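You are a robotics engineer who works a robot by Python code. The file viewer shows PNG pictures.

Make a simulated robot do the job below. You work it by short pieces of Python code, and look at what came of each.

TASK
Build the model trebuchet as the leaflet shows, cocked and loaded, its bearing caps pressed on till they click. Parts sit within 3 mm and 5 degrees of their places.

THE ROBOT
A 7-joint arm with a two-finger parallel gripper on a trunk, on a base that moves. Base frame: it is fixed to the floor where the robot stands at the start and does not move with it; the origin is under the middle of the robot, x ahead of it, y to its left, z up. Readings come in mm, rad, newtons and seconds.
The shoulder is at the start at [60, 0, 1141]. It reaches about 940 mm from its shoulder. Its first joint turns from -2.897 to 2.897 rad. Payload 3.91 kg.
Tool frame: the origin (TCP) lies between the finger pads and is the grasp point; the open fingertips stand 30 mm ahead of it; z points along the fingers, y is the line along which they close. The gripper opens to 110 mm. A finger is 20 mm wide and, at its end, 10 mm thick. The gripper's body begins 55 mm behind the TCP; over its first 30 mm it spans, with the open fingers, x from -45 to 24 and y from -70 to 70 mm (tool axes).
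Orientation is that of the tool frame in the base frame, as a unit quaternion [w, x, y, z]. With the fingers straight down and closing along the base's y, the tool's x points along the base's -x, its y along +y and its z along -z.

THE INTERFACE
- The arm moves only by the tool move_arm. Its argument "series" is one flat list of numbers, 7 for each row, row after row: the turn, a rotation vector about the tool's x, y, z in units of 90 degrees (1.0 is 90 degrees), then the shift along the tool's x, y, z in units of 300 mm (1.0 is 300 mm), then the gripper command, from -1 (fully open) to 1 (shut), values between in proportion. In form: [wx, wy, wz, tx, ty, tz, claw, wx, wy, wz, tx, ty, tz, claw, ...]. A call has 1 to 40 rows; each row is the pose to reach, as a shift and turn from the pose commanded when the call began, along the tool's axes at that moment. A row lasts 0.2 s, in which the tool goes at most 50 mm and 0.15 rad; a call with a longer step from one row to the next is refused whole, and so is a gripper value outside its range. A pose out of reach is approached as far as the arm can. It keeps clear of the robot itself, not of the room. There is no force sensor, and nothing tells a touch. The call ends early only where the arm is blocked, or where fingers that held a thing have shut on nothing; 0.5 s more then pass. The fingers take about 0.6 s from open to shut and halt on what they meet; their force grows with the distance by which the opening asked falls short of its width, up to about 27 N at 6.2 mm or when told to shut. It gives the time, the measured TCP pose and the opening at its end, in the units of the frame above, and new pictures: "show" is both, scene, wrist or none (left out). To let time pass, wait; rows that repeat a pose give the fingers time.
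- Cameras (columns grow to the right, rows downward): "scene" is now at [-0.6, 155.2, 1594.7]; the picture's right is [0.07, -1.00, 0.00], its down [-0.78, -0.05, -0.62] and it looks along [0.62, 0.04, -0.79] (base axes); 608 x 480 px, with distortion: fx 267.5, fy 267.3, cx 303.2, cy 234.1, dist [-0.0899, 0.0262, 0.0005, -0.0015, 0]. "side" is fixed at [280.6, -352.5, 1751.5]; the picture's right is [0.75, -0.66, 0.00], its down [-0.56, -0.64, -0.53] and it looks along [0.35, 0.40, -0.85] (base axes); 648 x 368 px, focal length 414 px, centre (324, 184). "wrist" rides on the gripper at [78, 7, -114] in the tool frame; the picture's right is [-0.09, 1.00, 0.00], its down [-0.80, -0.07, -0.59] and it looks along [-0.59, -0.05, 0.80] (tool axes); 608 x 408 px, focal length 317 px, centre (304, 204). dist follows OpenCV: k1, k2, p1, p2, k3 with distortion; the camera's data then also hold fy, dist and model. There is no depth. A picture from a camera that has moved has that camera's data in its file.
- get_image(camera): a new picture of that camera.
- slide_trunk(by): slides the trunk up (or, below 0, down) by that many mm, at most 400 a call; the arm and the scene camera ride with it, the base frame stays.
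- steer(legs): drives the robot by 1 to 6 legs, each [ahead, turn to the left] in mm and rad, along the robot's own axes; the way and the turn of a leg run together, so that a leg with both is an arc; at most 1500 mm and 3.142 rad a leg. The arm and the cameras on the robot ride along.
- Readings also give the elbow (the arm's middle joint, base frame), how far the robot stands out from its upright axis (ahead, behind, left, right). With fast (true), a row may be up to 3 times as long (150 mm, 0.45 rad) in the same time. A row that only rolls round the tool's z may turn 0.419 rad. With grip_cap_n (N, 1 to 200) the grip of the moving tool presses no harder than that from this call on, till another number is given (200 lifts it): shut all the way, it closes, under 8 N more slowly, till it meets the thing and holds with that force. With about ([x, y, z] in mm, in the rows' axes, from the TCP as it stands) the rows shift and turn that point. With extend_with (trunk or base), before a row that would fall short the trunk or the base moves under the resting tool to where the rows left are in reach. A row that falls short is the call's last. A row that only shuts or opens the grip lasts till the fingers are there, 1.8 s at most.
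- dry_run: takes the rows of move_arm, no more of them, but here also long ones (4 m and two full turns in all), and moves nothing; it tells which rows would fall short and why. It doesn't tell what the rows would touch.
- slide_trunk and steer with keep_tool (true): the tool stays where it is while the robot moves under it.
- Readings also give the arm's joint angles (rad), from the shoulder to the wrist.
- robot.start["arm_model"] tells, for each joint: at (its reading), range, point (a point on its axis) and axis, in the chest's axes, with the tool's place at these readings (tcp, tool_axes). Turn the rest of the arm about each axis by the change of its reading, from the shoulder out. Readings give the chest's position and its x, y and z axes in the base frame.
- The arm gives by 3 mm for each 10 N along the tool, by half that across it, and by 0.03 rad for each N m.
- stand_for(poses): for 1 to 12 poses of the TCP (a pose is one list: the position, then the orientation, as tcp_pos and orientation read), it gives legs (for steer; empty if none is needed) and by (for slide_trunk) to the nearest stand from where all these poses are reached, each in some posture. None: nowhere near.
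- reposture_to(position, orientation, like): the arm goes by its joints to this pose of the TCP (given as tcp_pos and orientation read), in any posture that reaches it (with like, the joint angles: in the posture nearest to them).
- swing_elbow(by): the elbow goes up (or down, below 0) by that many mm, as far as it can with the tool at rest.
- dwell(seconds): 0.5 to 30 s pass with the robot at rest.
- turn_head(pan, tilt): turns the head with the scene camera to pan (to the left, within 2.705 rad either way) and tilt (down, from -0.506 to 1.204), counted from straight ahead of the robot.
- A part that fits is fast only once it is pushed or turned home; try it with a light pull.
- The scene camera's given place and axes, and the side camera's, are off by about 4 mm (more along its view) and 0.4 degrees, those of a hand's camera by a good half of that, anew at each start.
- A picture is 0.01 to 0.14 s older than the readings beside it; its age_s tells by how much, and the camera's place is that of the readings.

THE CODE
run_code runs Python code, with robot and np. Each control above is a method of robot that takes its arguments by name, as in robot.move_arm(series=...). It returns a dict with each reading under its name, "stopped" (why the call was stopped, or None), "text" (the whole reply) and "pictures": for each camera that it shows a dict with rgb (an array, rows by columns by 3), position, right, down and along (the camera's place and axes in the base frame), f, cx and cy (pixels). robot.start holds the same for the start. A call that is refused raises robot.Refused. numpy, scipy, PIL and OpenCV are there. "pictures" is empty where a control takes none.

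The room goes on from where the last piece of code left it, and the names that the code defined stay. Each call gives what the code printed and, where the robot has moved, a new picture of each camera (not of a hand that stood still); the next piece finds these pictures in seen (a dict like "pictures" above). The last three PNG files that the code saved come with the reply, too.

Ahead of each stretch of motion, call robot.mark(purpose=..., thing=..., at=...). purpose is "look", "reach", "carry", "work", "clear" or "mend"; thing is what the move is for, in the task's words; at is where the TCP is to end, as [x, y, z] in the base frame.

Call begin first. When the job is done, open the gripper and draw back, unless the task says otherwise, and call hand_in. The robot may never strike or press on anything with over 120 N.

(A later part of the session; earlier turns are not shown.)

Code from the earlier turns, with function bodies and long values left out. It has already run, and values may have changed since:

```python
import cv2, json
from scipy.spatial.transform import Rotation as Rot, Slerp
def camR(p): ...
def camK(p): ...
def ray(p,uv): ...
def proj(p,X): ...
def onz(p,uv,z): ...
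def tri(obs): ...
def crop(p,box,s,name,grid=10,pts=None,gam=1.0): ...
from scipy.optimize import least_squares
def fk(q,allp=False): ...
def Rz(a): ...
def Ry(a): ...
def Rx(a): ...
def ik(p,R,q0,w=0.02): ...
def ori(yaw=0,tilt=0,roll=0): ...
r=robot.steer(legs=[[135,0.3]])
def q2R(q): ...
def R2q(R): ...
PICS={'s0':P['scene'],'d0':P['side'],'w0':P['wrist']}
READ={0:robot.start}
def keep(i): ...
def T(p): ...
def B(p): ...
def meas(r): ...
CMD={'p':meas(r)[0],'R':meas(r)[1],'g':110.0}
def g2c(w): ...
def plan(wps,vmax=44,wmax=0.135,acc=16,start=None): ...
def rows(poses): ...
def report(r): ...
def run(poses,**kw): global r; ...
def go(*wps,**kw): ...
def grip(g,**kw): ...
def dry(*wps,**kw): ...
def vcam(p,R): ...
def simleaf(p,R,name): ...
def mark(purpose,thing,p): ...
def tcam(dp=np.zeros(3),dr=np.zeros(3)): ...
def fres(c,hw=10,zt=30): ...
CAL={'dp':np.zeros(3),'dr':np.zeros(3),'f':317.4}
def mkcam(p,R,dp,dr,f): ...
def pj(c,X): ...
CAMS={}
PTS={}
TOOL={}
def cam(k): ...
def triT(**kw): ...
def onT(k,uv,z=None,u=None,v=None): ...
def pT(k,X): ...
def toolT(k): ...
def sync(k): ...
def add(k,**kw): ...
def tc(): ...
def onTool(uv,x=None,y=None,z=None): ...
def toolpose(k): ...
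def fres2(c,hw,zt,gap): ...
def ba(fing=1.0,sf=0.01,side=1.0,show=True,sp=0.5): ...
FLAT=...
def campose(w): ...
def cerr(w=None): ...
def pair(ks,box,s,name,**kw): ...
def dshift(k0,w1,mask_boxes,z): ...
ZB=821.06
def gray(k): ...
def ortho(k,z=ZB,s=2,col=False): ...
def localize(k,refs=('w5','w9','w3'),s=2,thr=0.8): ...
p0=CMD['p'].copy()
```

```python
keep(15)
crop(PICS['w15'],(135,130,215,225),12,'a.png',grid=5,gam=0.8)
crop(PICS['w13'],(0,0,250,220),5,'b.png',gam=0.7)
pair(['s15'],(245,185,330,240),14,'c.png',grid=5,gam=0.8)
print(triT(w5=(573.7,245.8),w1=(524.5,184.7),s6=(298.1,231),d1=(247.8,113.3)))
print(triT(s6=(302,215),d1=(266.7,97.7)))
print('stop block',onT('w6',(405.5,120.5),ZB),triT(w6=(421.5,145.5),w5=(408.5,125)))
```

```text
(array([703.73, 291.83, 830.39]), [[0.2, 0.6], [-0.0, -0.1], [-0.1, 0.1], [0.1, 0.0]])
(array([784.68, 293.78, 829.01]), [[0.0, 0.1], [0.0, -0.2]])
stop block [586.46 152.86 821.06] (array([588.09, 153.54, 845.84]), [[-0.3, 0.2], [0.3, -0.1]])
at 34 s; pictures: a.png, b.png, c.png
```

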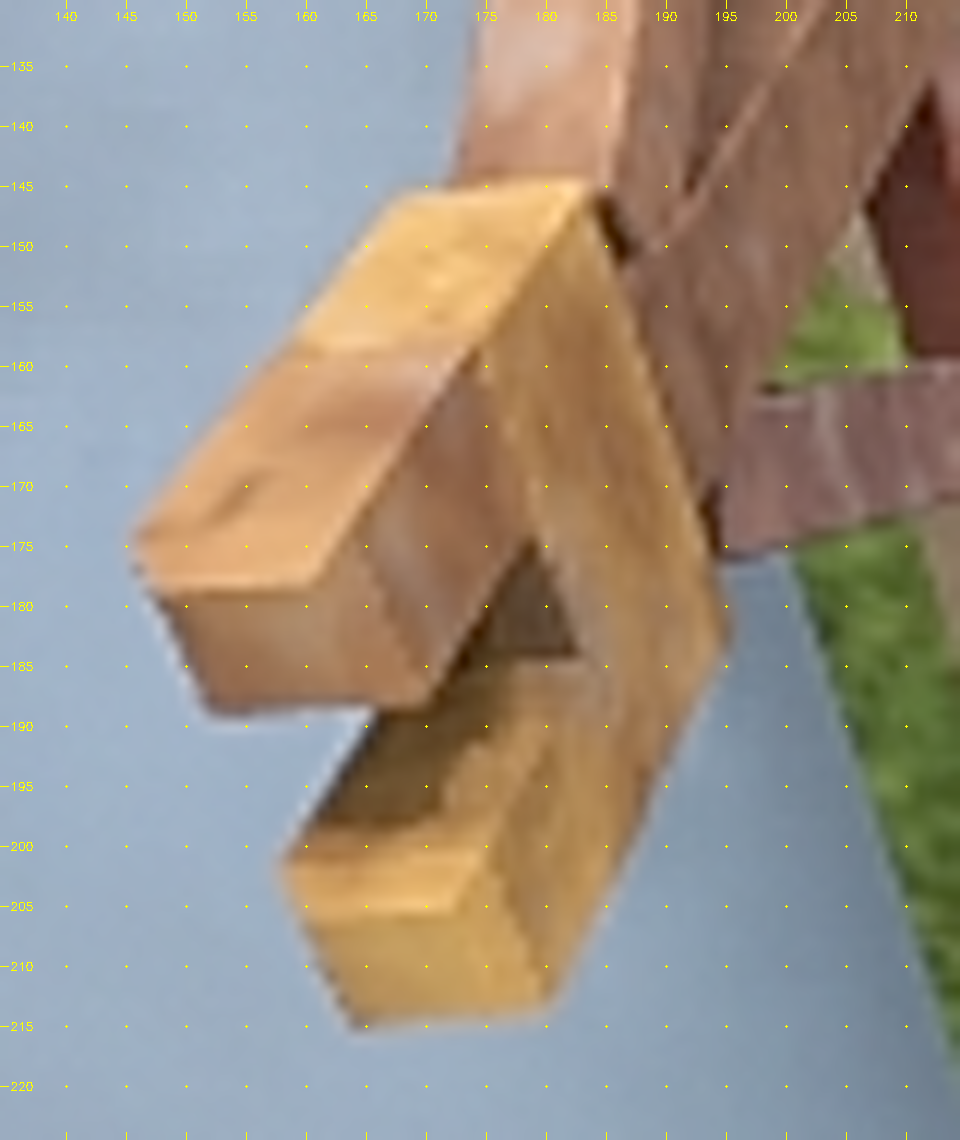

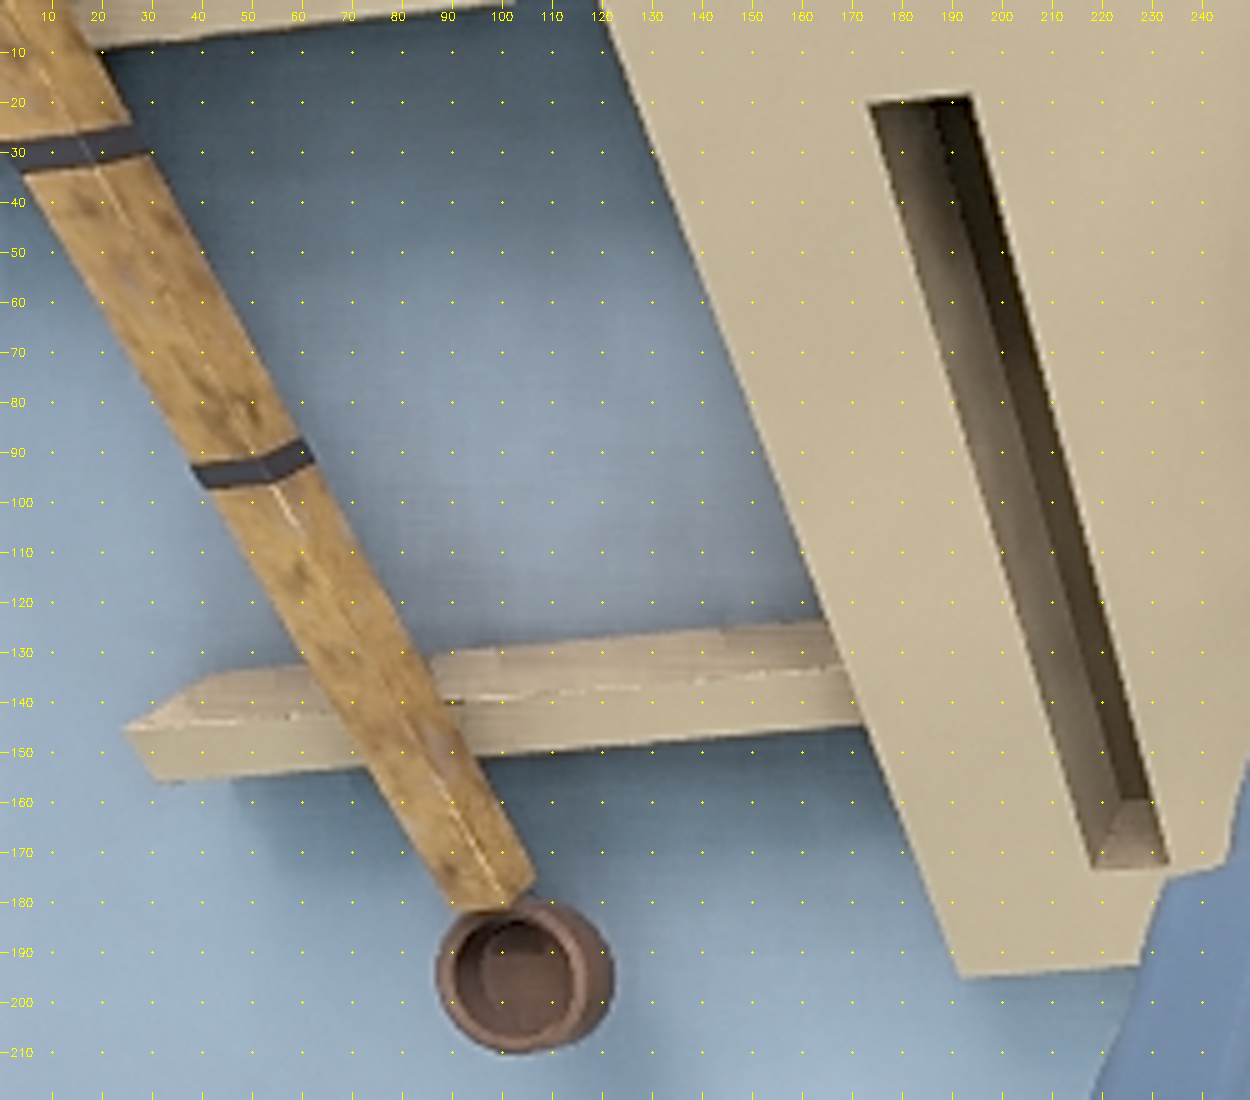

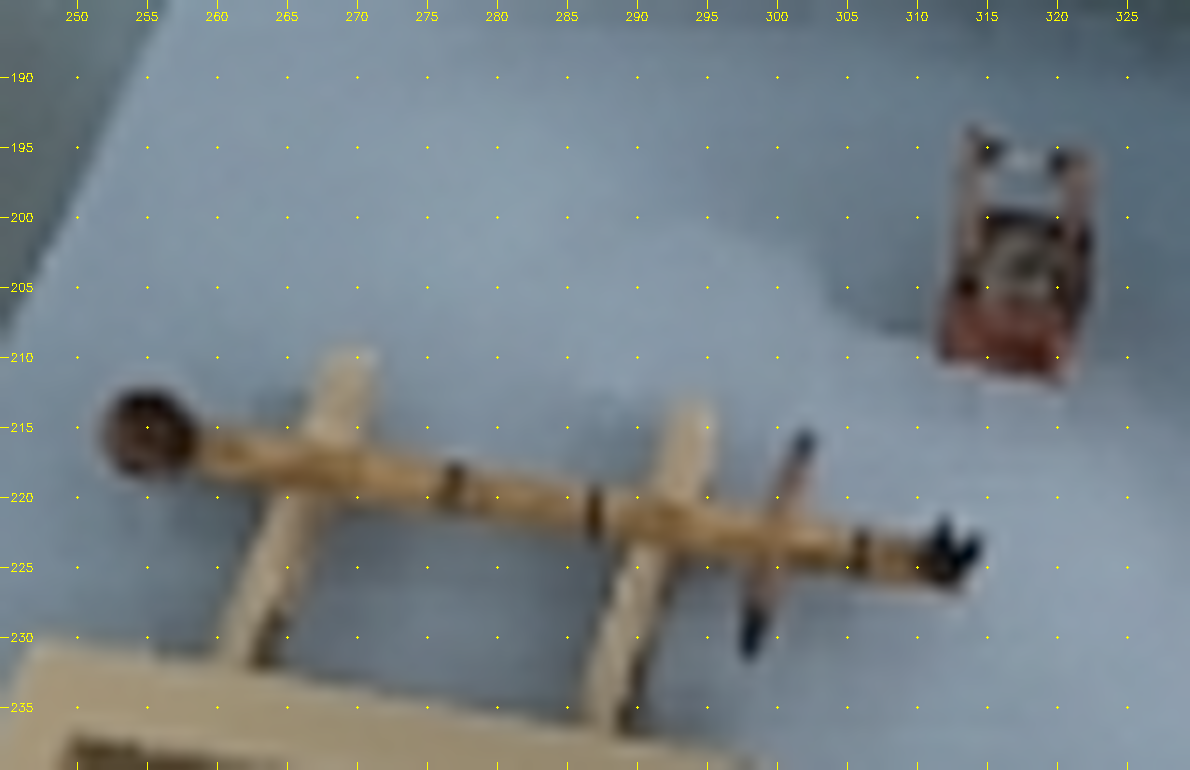

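```python
# tie the localized views into the fit through points on the base's texture
for n,X in {'tx1':(545,-20,ZB),'tx2':(545,60,ZB),'tx3':(595,-20,ZB),'tx4':(595,60,ZB)}.items():
    for k in ('w5','w9','w10','w11','w14','w15'): add(k,**{n:tuple(pT(k,X)[0])})
    FLAT[0].append(n)
add('w13',rk2R=(183.5,18.8),band1=(9.5,30.7),band2=(46.5,94.5),cup=(101.7,195.3),beamend=(95.5,181.5))
add('w7',cup=(203.7,161.8),beamend=(200.7,149.3))
add('w14',g1=(166,157),g2=(177.7,190.8),g3=(194.8,164),g4=(195,128));add('w15',g1=(147.5,179),g2=(164,215.8),g3=(183,184.2),g4=(183.3,144.3))
ba(show=False);ZB=PTS['FR'][2]
print({k:PTS[k] for k in ['band1','band2','cup','beamend','g1','g2','g3','g4','hole','hole2','slotN_NL','slotN_NR','slotF_FR','post1a','post2f']})
for k in ('w5','w6','w7','w8','w9','w10','w11','w13','w14','w15'): print(k,toolT(k)[0]-T(toolpose(k)[0]))
print([onT('w15',uv,u=620.3) for uv in [(178.7,174),(183,184.2),(183.3,144.3),(195.5,182),(164,173.5),(170,187.8),(175,199.5),(180.7,213)]])
mark('clear','the near side frame',CMD['p']+[0,0,50])
grip(28)
mark('reach','the throwing arm',(744,336,846))
p0=CMD['p'].copy()
go(dict(p=p0+[0,0,30],v=25),dict(p=(p0[0],p0[1],1012),r=(25,50)),dict(p=(744,335,985),R=ori(90),r=(90,50)),dict(p=(744,335,895),g=30))
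```

```text
cost 39.1 dp [-0.2   0.95 -0.4 ] dr [-0.15 -0.27  0.11] df,hw,zt,gap [ 0.   -0.24  0.04  1.39]
{'band1': array([743.36, 342.66, 835.23]), 'band2': array([743.42, 382.34, 834.8 ]), 'cup': array([743.26, 466.79, 837.56]), 'beamend': array([742.79, 453.62, 836.38]), 'g1': array([628.26,  12.83, 943.55]), 'g2': array([630.02,  34.45, 941.29]), 'g3': array([623.16,  27.5 , 925.6 ]), 'g4': array([621.12,  11.15, 914.48]), 'hole': array([577.14, 132.57, 878.46]), 'hole2': array([603.46, 132.51, 878.02]), 'slotN_NL': array([556.42,  75.45, 822.1 ]), 'slotN_NR': array([555.94, -34.41, 822.07]), 'slotF_FR': array([629.61, -34.68, 822.1 ]), 'post1a': array([584.78, 123.23, 888.72]), 'post2f': array([602.88, 123.1 , 822.1 ])}
w5 [-0.26  0.36  0.44]
w6 [ 0.4  -0.03  0.24]
w7 [-0.03  0.29 -0.19]
w8 [-0.57 -0.04  0.15]
w9 [ 0.39 -0.4  -0.06]
w10 [ 0.41 -0.77 -0.35]
w11 [-0.15 -0.24  0.09]
w13 [-0.04  0.17 -0.  ]
w14 [-0.49 -0.72 -0.23]
w15 [ 0.01 -0.04  0.06]
[array([620.3 ,  18.15, 931.63]), array([620.3 ,  24.09, 931.26]), array([620.3 ,  10.36, 916.29]), array([620.3 ,  31.67, 917.44]), array([620.3 ,  10.65, 943.63]), array([620.3 ,  17.98, 943.57]), array([620.3 ,  24.4 , 943.45]), array([620.3 ,  32.21, 943.35])]
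t 34.8 stop None | p [563.42  25.28 941.4 ] err [ 0.92  0.88 -0.1 ] rot err deg [-0.24  0.1  -0.07] | w 27.8 q [ 0.01  0.48 -0.09  2.3   0.11  0.37 -1.62] chest z 1141.4
t 38.0 stop None | p [745.7  333.54 897.7 ] err [ 1.7  -1.46  2.7 ] rot err deg [ 0.    0.   -0.27] | w 30.5 q [-0.43  1.05 -0.07  1.23  0.08  0.87 -1.08] chest z 1140.7
at 38 s; pictures: scene, wrist, side
```

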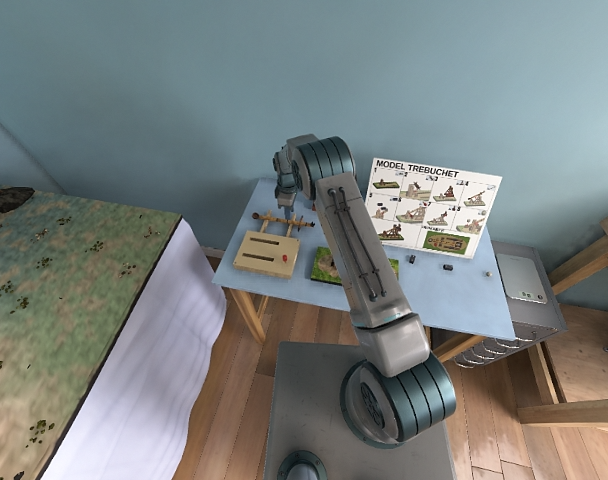

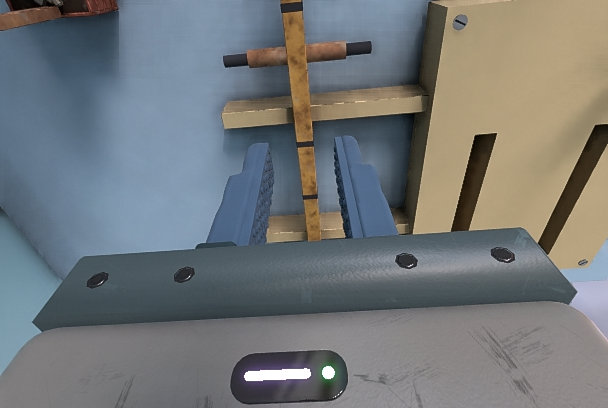

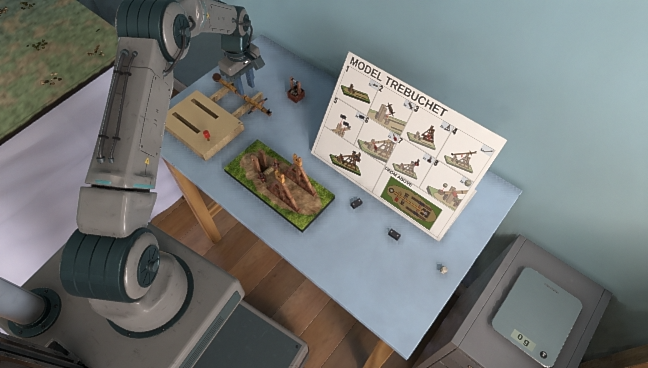

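```python
keep(16);cerr(PICS['w16'])
crop(PICS['w16'],(210,0,390,210),6,'a.png',gam=0.7)
crop(PICS['w16'],(0,0,130,45),9,'b.png',gam=0.7)
crop(PICS['w16'],(420,0,608,280),4,'c.png',gam=0.7)
```

```text
cam pose [745.56 332.82 896.42] err [ 1.56 -2.18  1.42] [ 0.23 -0.03 -0.08]
at 38 s; pictures: a.png, b.png, c.png
```

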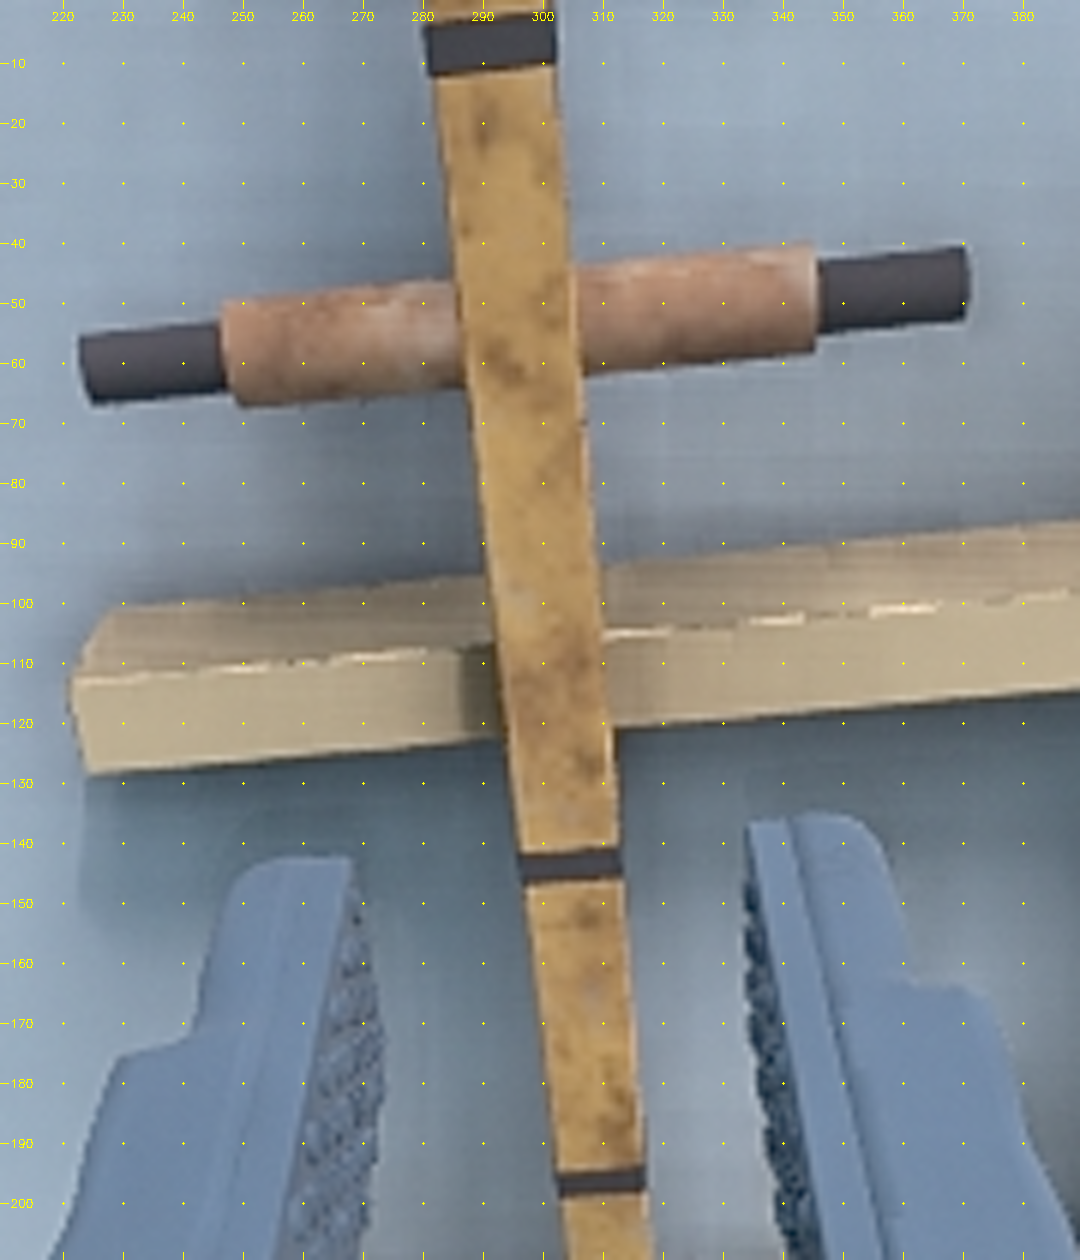

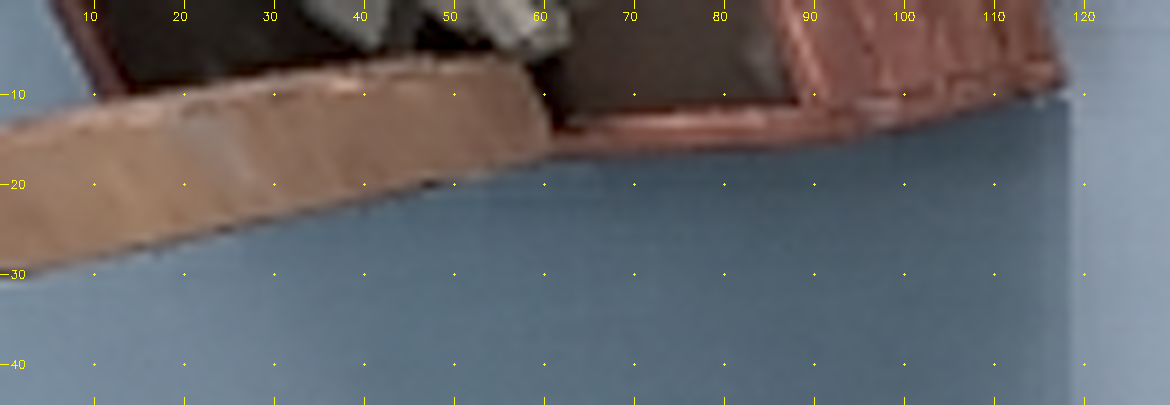

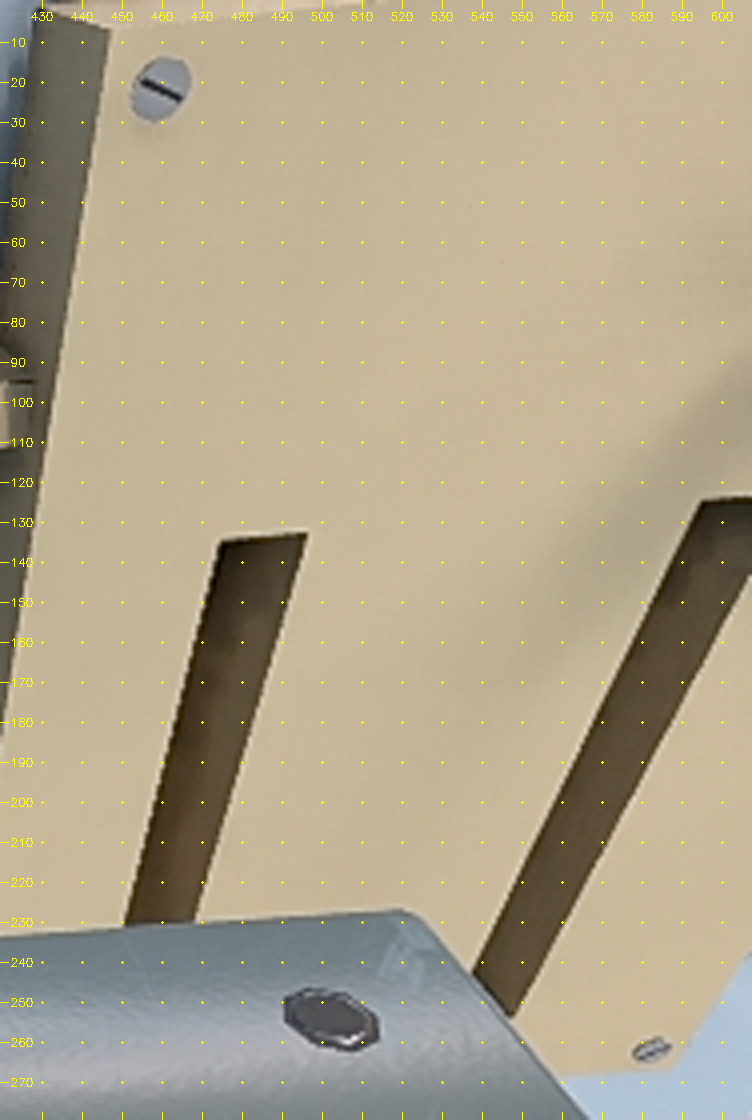

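```python
add('w16',screw=(459.8,22),screw2=(582.2,261.8),rk2R=(485.3,133.5),band1=(304.5,143.7),band2=(309.6,196.4),axN=(370.6,46.6))
add('w5',axN=(573.7,245.8));add('w1',axN=(524.5,184.7))
ba(show=False);ZB=PTS['FR'][2]
print({k:PTS[k] for k in ['band1','band2','cup','beamend','axN','screw','pinfoot','hole','slotN_NL','slotN_NR','slotF_FR']},toolT('w16')[0])
zt=PTS['band1'][2]-0.4
print('beam',[onT('w16',uv,zt) for uv in [(281.7,13),(301.7,11.5),(302.3,194),(316.5,193)]])
print('axle',[onT('w16',uv,zt-5) for uv in [(222.5,55.6),(224,67),(370.3,40.4),(370.3,52.7),(246.3,49.6),(248.5,67.4),(345.5,39.8),(345.4,58)]])
print('rest',[onT('w16',uv,zt-10) for uv in [(311,105.5),(312,121.2)]])
print('side',onT('w13',(54,97),u=738.5),onT('w13',(63,92.5),u=738.5))
```

```text
cost 45.1 dp [-0.4   1.11 -0.24] dr [-0.11 -0.24  0.16] df,hw,zt,gap [ 0.   -0.26  0.01  1.31]
{'band1': array([744.25, 342.66, 833.98]), 'band2': array([744.43, 382.58, 833.49]), 'cup': array([744.22, 467.35, 836.39]), 'beamend': array([743.74, 454.13, 835.2 ]), 'axN': array([704.79, 292.8 , 829.38]), 'screw': array([661.84, 285.21, 832.63]), 'pinfoot': array([564.29, 306.97, 832.62]), 'hole': array([577.39, 132.42, 878.08]), 'slotN_NL': array([556.58,  75.3 , 821.91]), 'slotN_NR': array([555.99, -34.51, 821.88]), 'slotF_FR': array([629.63, -34.87, 821.91])} [744.6  333.64 897.3 ]
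beam [array([748.79, 272.96, 833.58]), array([739.1 , 273.25, 833.58]), array([749.27, 380.09, 833.58]), array([739.53, 380.19, 833.58])]
axle [array([783.21, 289.86, 828.58]), array([783.82, 295.56, 828.58]), array([704.91, 289.96, 828.58]), array([704.74, 295.89, 828.58]), array([769.99, 288.17, 828.58]), array([770.59, 297.03, 828.58]), array([717.76, 288.46, 828.58]), array([717.95, 297.26, 828.58])]
rest [array([738.45, 323.02, 823.58]), array([738.63, 332.9 , 823.58])]
side [738.5  384.29 835.64] [738.5  384.35 825.41]
at 38 s; pictures: none, as the robot has not moved
```

```python
def off(k): return toolT(k)[0]-CMD['p']
o=off('w16');print(o)
go(dict(p=np.array([744.25,347.5,868])-o,r=12,v=25),dict(p=np.array([744.25,347.5,848])-o,v=15))
grip(0)
```

```text
[ 0.6  -1.36  2.3 ]
t 39.4 stop None | p [744.7  348.15 847.1 ] err [ 1.05 -0.7   1.4 ] rot err deg [ 0.    0.   -0.27] | w 30.5 q [-0.44  1.16 -0.06  1.16  0.07  0.83 -1.06] chest z 1140.7
t 39.9 stop None | p [744.72 348.25 846.9 ] err [ 1.06 -0.6   1.2 ] rot err deg [ 0.    0.   -0.27] | w 8.8 q [-0.44  1.16 -0.06  1.16  0.07  0.83 -1.06] chest z 1140.7
at 40 s; pictures: scene, wrist, side
```

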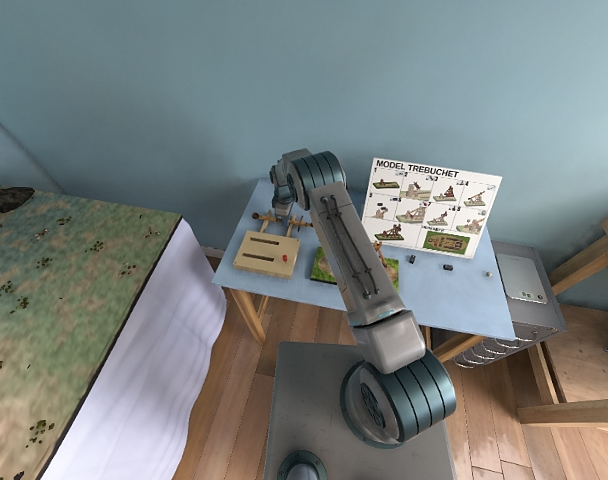

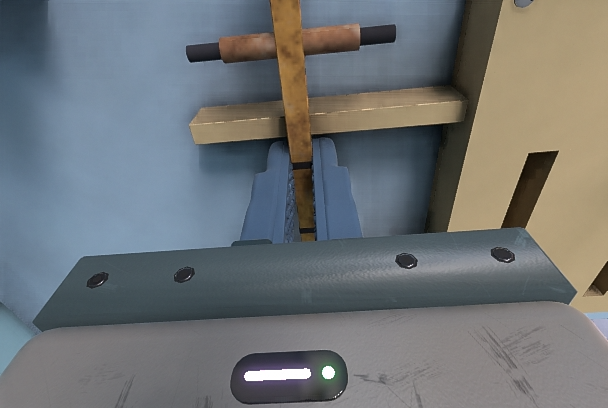

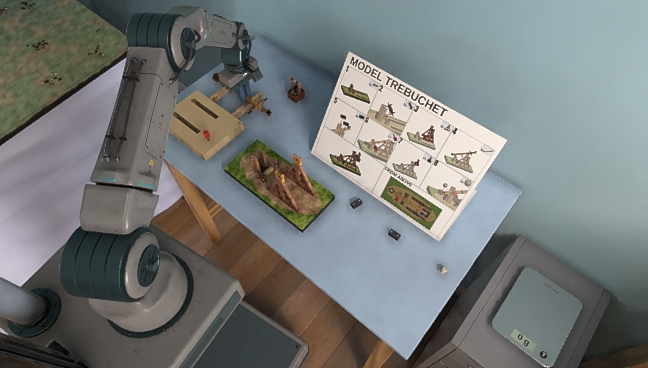

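```python
keep(17);cerr(PICS['w17'])
crop(PICS['w17'],(175,10,410,80),6,'a.png',gam=0.8)
for z in (18,19,20):
    a,b=onTool((187,53.7),z=z),onTool((395.3,33),z=z);print(a,b,np.linalg.norm(a-b))
AXT=np.array([54.6,0,18.7])
Rp=ori(89.85,-29)
def tcp_for(pt,R,loc): return np.array(pt,float)-R@loc
pre=tcp_for((593.3,20.3,962),Rp,AXT);hi=tcp_for((593.3,20.3,1005),Rp,AXT);print(pre,hi)
wps=[dict(p=CMD['p']+[0,0,30],v=25),dict(p=CMD['p']+[0,0,130],r=(60,80)),dict(p=hi,R=Rp,r=(70,25)),dict(p=pre,v=20)]
ps=plan(wps)
for p,R,g in ps: print(p,'axle',p+R@AXT,'cup',p+R@(AXT+[-180,0,5]))
dry(*wps)
```

```text
cam pose [745.49 348.89 846.14] err [1.83 0.03 0.44] [ 0.17  0.03 -0.22]
[ 55.02 -39.42  18.  ] [54.83 39.89 18.  ] 79.30406470606866
[ 54.85 -39.77  19.  ] [54.66 40.13 19.  ] 79.9019630106992
[ 54.68 -40.12  20.  ] [54.49 40.38 20.  ] 80.49986131532972
[593.45  77.12 951.88] [593.45  77.12 994.88]
[743.65 348.86 857.66] axle [743.65 294.26 838.96] cup [743.65 474.26 833.96]
[743.65 348.86 882.3 ] axle [743.65 294.26 863.6 ] cup [743.65 474.26 858.6 ]
[743.62 348.8  919.08] axle [743.62 294.19 900.38] cup [743.62 474.19 895.36]
[735.76 334.58 958.68] axle [735.75 279.5  941.43] cup [735.78 459.3  931.65]
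[716.87 300.4  977.43] axle [716.84 244.33 963.73] cup [716.92 423.15 942.53]
[695.76 262.2  981.82] axle [695.71 205.31 972.14] cup [695.85 382.17 938.28]
[674.56 223.85 984.53] axle [674.49 166.41 978.93] cup [674.69 340.4  932.53]
[653.35 185.5  987.23] axle [653.26 127.8  985.75] cup [653.52 298.03 927.05]
[632.15 147.14 989.94] axle [632.04  89.49 992.58] cup [632.36 255.1  921.88]
[612.05 110.78 990.84] axle [611.92  53.44 997.38] cup [612.29 213.88 915.63]
[596.81  83.21 982.73] axle [596.67  26.28 992.2 ] cup [597.07 182.31 902.33]
[593.45  77.12 962.84] axle [593.3   20.3  972.96] cup [593.71 175.31 881.32]
[593.45  77.12 951.88] axle [593.3  20.3 962. ] cup [593.71 175.31 870.36]
13 rows
every row is in reach
at 40 s; pictures: scene, wrist, side, a.png
```

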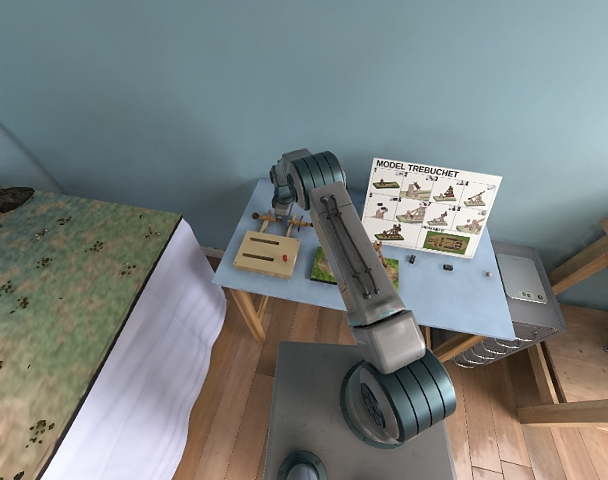

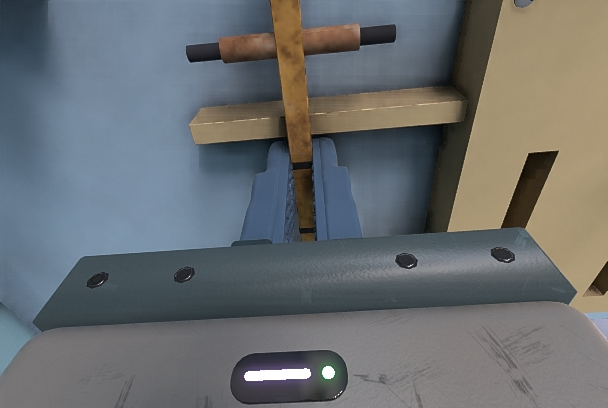

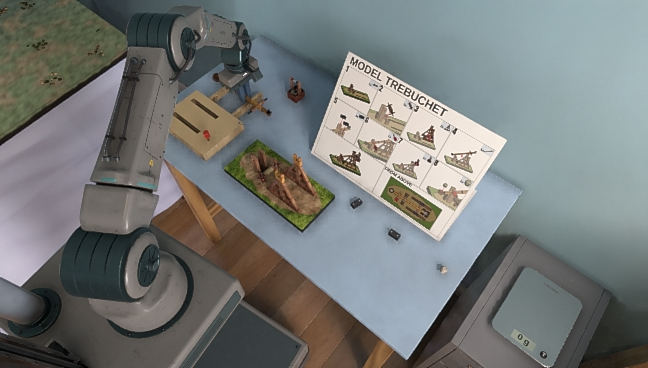

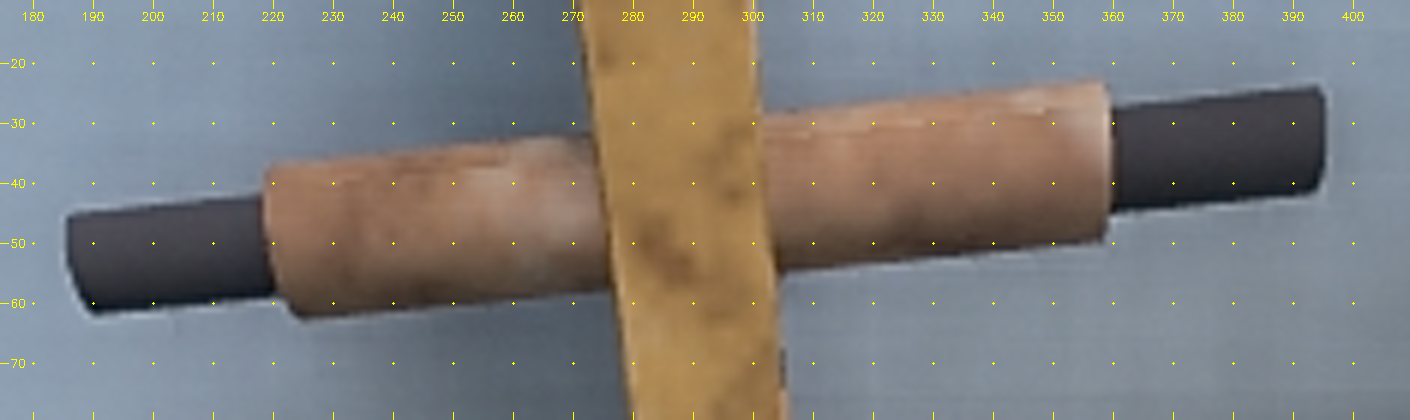

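```python
AXT=np.array([54.9,0.1,18.0])
pre=tcp_for((593.0,20.8,960),Rp,AXT);hi=tcp_for((593.0,20.8,1008),Rp,AXT)
mark('carry','the throwing arm',tcp_for((593.3,20.3,934.5),Rp,AXT))
go(dict(p=CMD['p']+[0,0,30],v=25),dict(p=CMD['p']+[0,0,130],r=(60,80)),dict(p=hi,R=Rp,r=(70,25)),dict(p=pre,v=18),vmax=38,wmax=0.12)
```

```text
t 43.4 stop None | p [595.96  77.86 949.9 ] err [2.71 0.32 0.77] rot err deg [-0.05  0.07  0.13] | w 8.8 q [-0.6   0.66 -0.42  2.08 -0.35  0.67 -0.89] chest z 1141.0
at 43 s; pictures: scene, wrist, side
```

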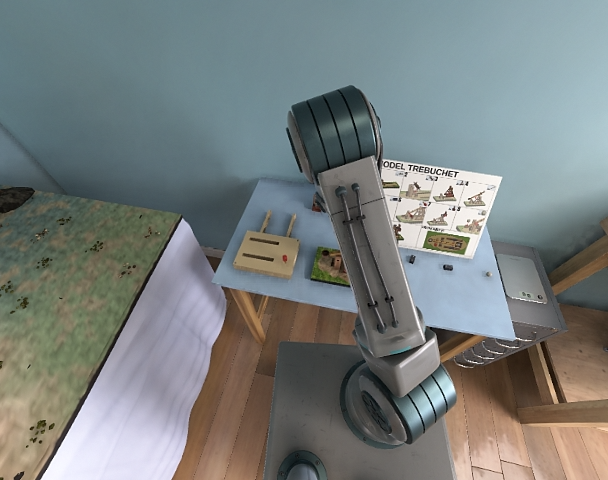

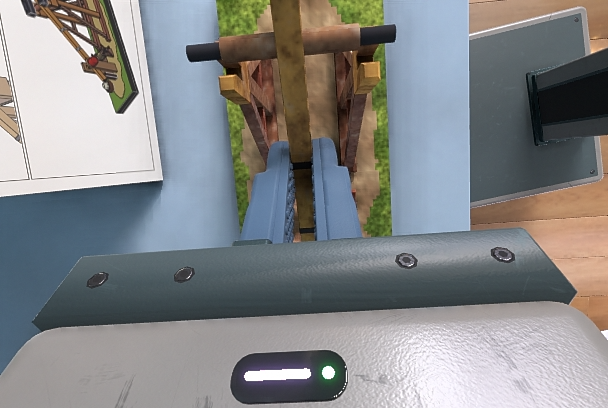

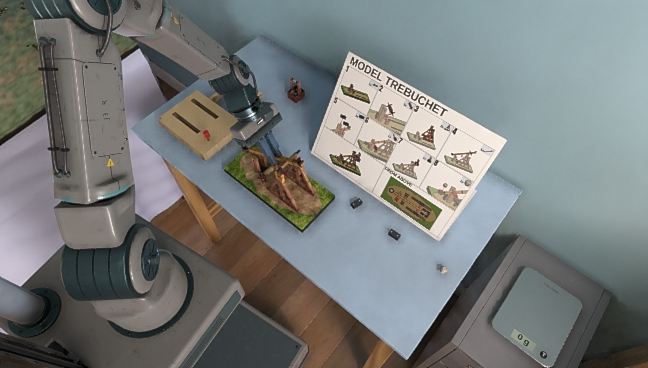

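```python
keep(18);cerr(PICS['w18']);localize('w18',thr=0.7)
crop(PICS['w18'],(180,15,405,125),7,'a.png',gam=0.7)
crop(PICS['d18'],(230,125,320,215),10,'b.png',gam=0.7)
```

```text
cam pose [594.19  78.33 950.84] err [0.95 0.78 1.71] [0.14 0.22 0.12]
loc w18 144 pts; shift [ 0.55 -1.75 -0.55] [-0.01 -0.01  0.1 ] med res px 0.45 -> [595.1   76.48 950.1 ]
at 43 s; pictures: a.png, b.png
```

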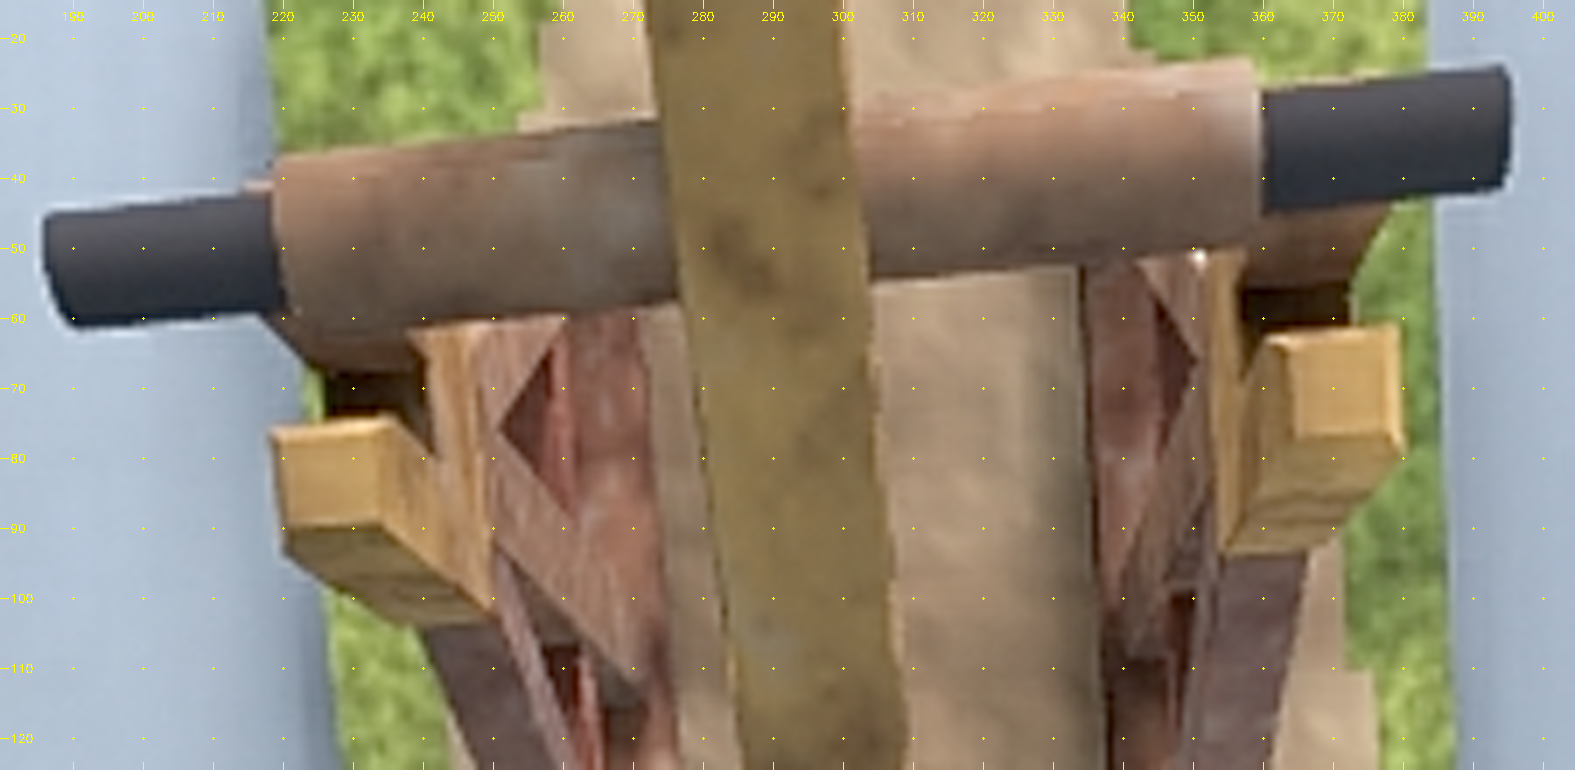

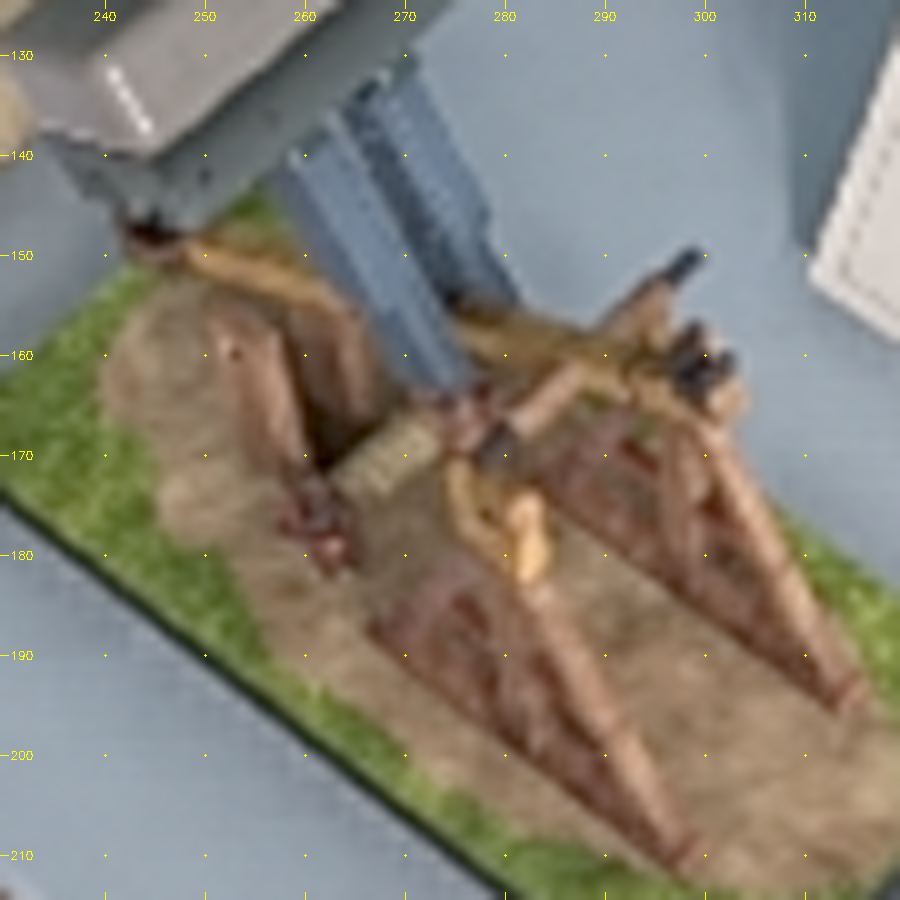

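```python
p,R=toolT('w18')
print('axle',p+R@AXT,[p+R@onTool(uv,z=18) for uv in [(187,53.7),(395.3,33),(220,50),(359,36)]],'cup',p+R@(AXT+[-175,0,0]))
for z in (944,946):
    print('far top',[onT('w18',uv,z) for uv in [(219,77),(233.5,75.7),(220.3,89.7),(234.5,88.8)]])
    print('near top',[onT('w18',uv,z) for uv in [(364,63.5),(378,62.5),(364.5,77),(379,76)]])
print('floors',[onT('w18',uv,931.4) for uv in [(225.7,68),(240.7,67),(241.8,79.7),(356.6,56),(372.5,54.7),(357,69)]])
print(triT(w18=(241.8,79.7),w15=(183,184.2)),triT(w18=(240.7,67),w15=(178.7,174)),triT(w18=(220.3,89.7),w15=(164,215.8)),triT(w18=(250.3,103.3),w15=(195.5,182)))
```

```text
axle [595.1   19.73 960.91] [array([634.62,  19.68, 960.85]), array([555.31,  19.74, 960.99]), array([621.65,  19.56, 960.94]), array([568.75,  19.55, 961.06])] cup [594.66 172.89 876.26]
far top [array([627.9 ,  24.67, 944.  ]), array([621.44,  24.7 , 944.  ]), array([627.94,  30.04, 944.  ]), array([621.61,  30.22, 944.  ])]
near top [array([564.68,  24.8 , 944.  ]), array([558.73,  24.94, 944.  ]), array([564.77,  30.35, 944.  ]), array([558.58,  30.49, 944.  ])]
far top [array([627.34,  25.22, 946.  ]), array([620.98,  25.25, 946.  ]), array([627.38,  30.52, 946.  ]), array([621.14,  30.7 , 946.  ])]
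near top [array([565.  ,  25.35, 946.  ]), array([559.14,  25.48, 946.  ]), array([565.09,  30.82, 946.  ]), array([558.98,  30.97, 946.  ])]
floors [array([627.72,  17.42, 931.4 ]), array([620.52,  17.62, 931.4 ]), array([620.61,  23.4 , 931.4 ]), array([565.87,  17.71, 931.4 ]), array([558.53,  17.81, 931.4 ]), array([566.02,  23.48, 931.4 ])]
(array([620.26,  23.6 , 931.75]), [[0.6, 0.2], [-0.6, -0.0]]) (array([620.26,  17.84, 931.9 ]), [[0.4, 0.1], [-0.4, -0.0]]) (array([626.99,  30.71, 946.27]), [[0.8, 0.2], [-0.8, 0.0]]) (array([620.44,  31.8 , 916.95]), [[-0.0, -0.0], [0.0, 0.0]])
at 43 s; pictures: none, as the robot has not moved
```

```python
ax0=CMD['p']+CMD['R']@AXT
R1=ori(89.7,-29.5);R2=ori(89.7,-30.7)
a1=ax0+[-1.9,0.95,-8];a2=ax0+[-1.9,0.95,-26.0]
go(dict(p=tcp_for(a1,R1,AXT),R=R1,r=3,v=8),dict(p=tcp_for(a2,R2,AXT),R=R2,v=6))
```

```text
t 44.7 stop None | p [592.08  78.96 924.2 ] err [0.59 0.82 2.75] rot err deg [0.29 0.11 0.05] | w 8.8 q [-0.62  0.74 -0.42  2.08 -0.35  0.63 -0.85] chest z 1141.0
at 45 s; pictures: scene, wrist, side
```

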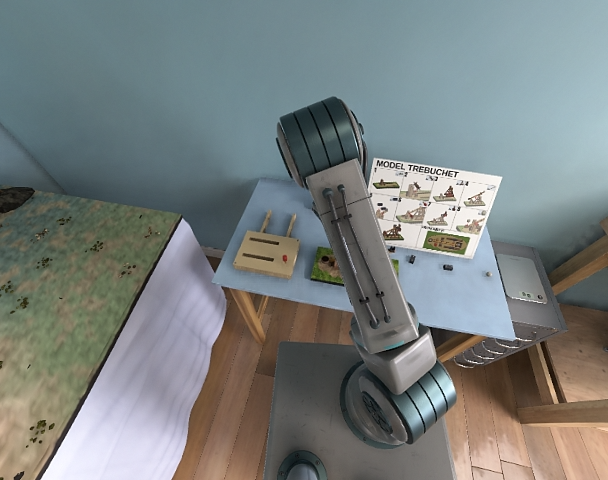

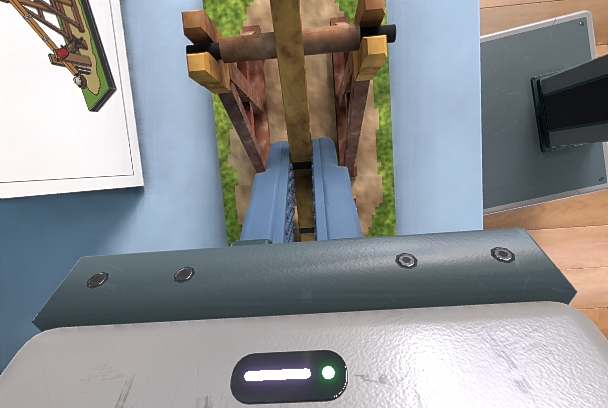

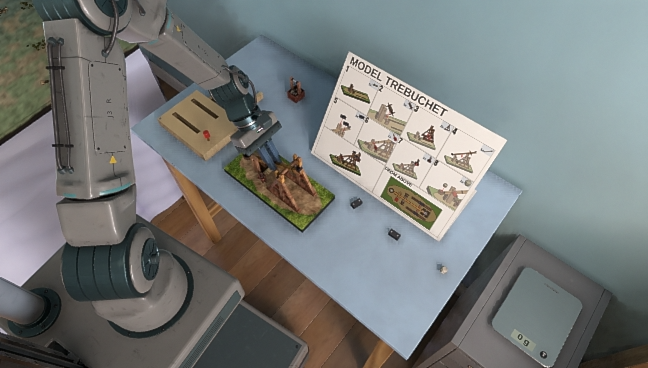

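```python
keep(19);cerr(PICS['w19'])
def ortho(k,z=None,s=2,col=False):
    z=ZB if z is None else z
    U,V=np.meshgrid(np.arange(528,660,1/s),np.arange(-76,210,1/s),indexing='ij')
    uv=pj(cam(k),B(np.c_[U.ravel(),V.ravel(),np.full(U.size,z)])).reshape(U.shape+(2,)).astype(np.float32)
    return cv2.remap(PICS[k]['rgb'].astype(np.uint8) if col else gray(k),uv[...,0],uv[...,1],cv2.INTER_CUBIC,borderValue=0)
p,R=localize('w19',thr=0.7);print('axle',p+R@AXT)
crop(PICS['w19'],(175,0,405,110),7,'a.png',gam=0.7)
crop(PICS['w5'],(15,212,75,268),16,'b.png',grid=5,gam=0.55)
print('cap1',PTS['cap1a'],PTS['cap1b'],[onT('w5',uv,813.3) for uv in [(22.7,231.7),(41.5,233.3),(52.3,258.5),(34,256.3)]],[onT('w5',uv,803.9) for uv in [(33,221.5),(51.5,224),(61,248)]])
print('cap2',[onT('w1',uv,813.8) for uv in [(129.7,140),(143.3,140.7)]],triT(w0=(290.2,241.2),w1=(143.3,140.7)))
print('table',onT('w4',(543.3,208),u=PTS['FR'][0]),onT('w4',(543.3,208),v=PTS['FR'][1]))
```

```text
cam pose [590.74  79.01 923.45] err [-0.75  0.87  2.  ] [0.38 0.2  0.25]
loc w19 92 pts; shift [ 0.79 -2.52 -0.98] [-0.01 -0.01  0.01] med res px 0.22 -> [591.8   76.49 922.62]
axle [591.64  20.02 934.83]
cap1 [ 670.43 -122.89  814.13] [ 688.12 -128.17  813.65] [array([ 664.05, -128.33,  813.3 ]), array([ 667.07, -114.74,  813.3 ]), array([ 694.94, -122.39,  813.3 ]), array([ 690.95, -136.03,  813.3 ])] [array([ 661.83, -125.14,  803.9 ]), array([ 665.76, -111.93,  803.9 ]), array([ 692.26, -119.16,  803.9 ])]
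cap2 [array([ 669.32, -260.9 ,  813.8 ]), array([ 669.48, -242.82,  813.8 ])] (array([ 669.32, -242.61,  813.87]), [[-0.1, 0.1], [0.1, -0.1]])
table [657.24 -74.68 803.4 ] [657.07 -74.72 803.54]
at 45 s; pictures: a.png, b.png
```

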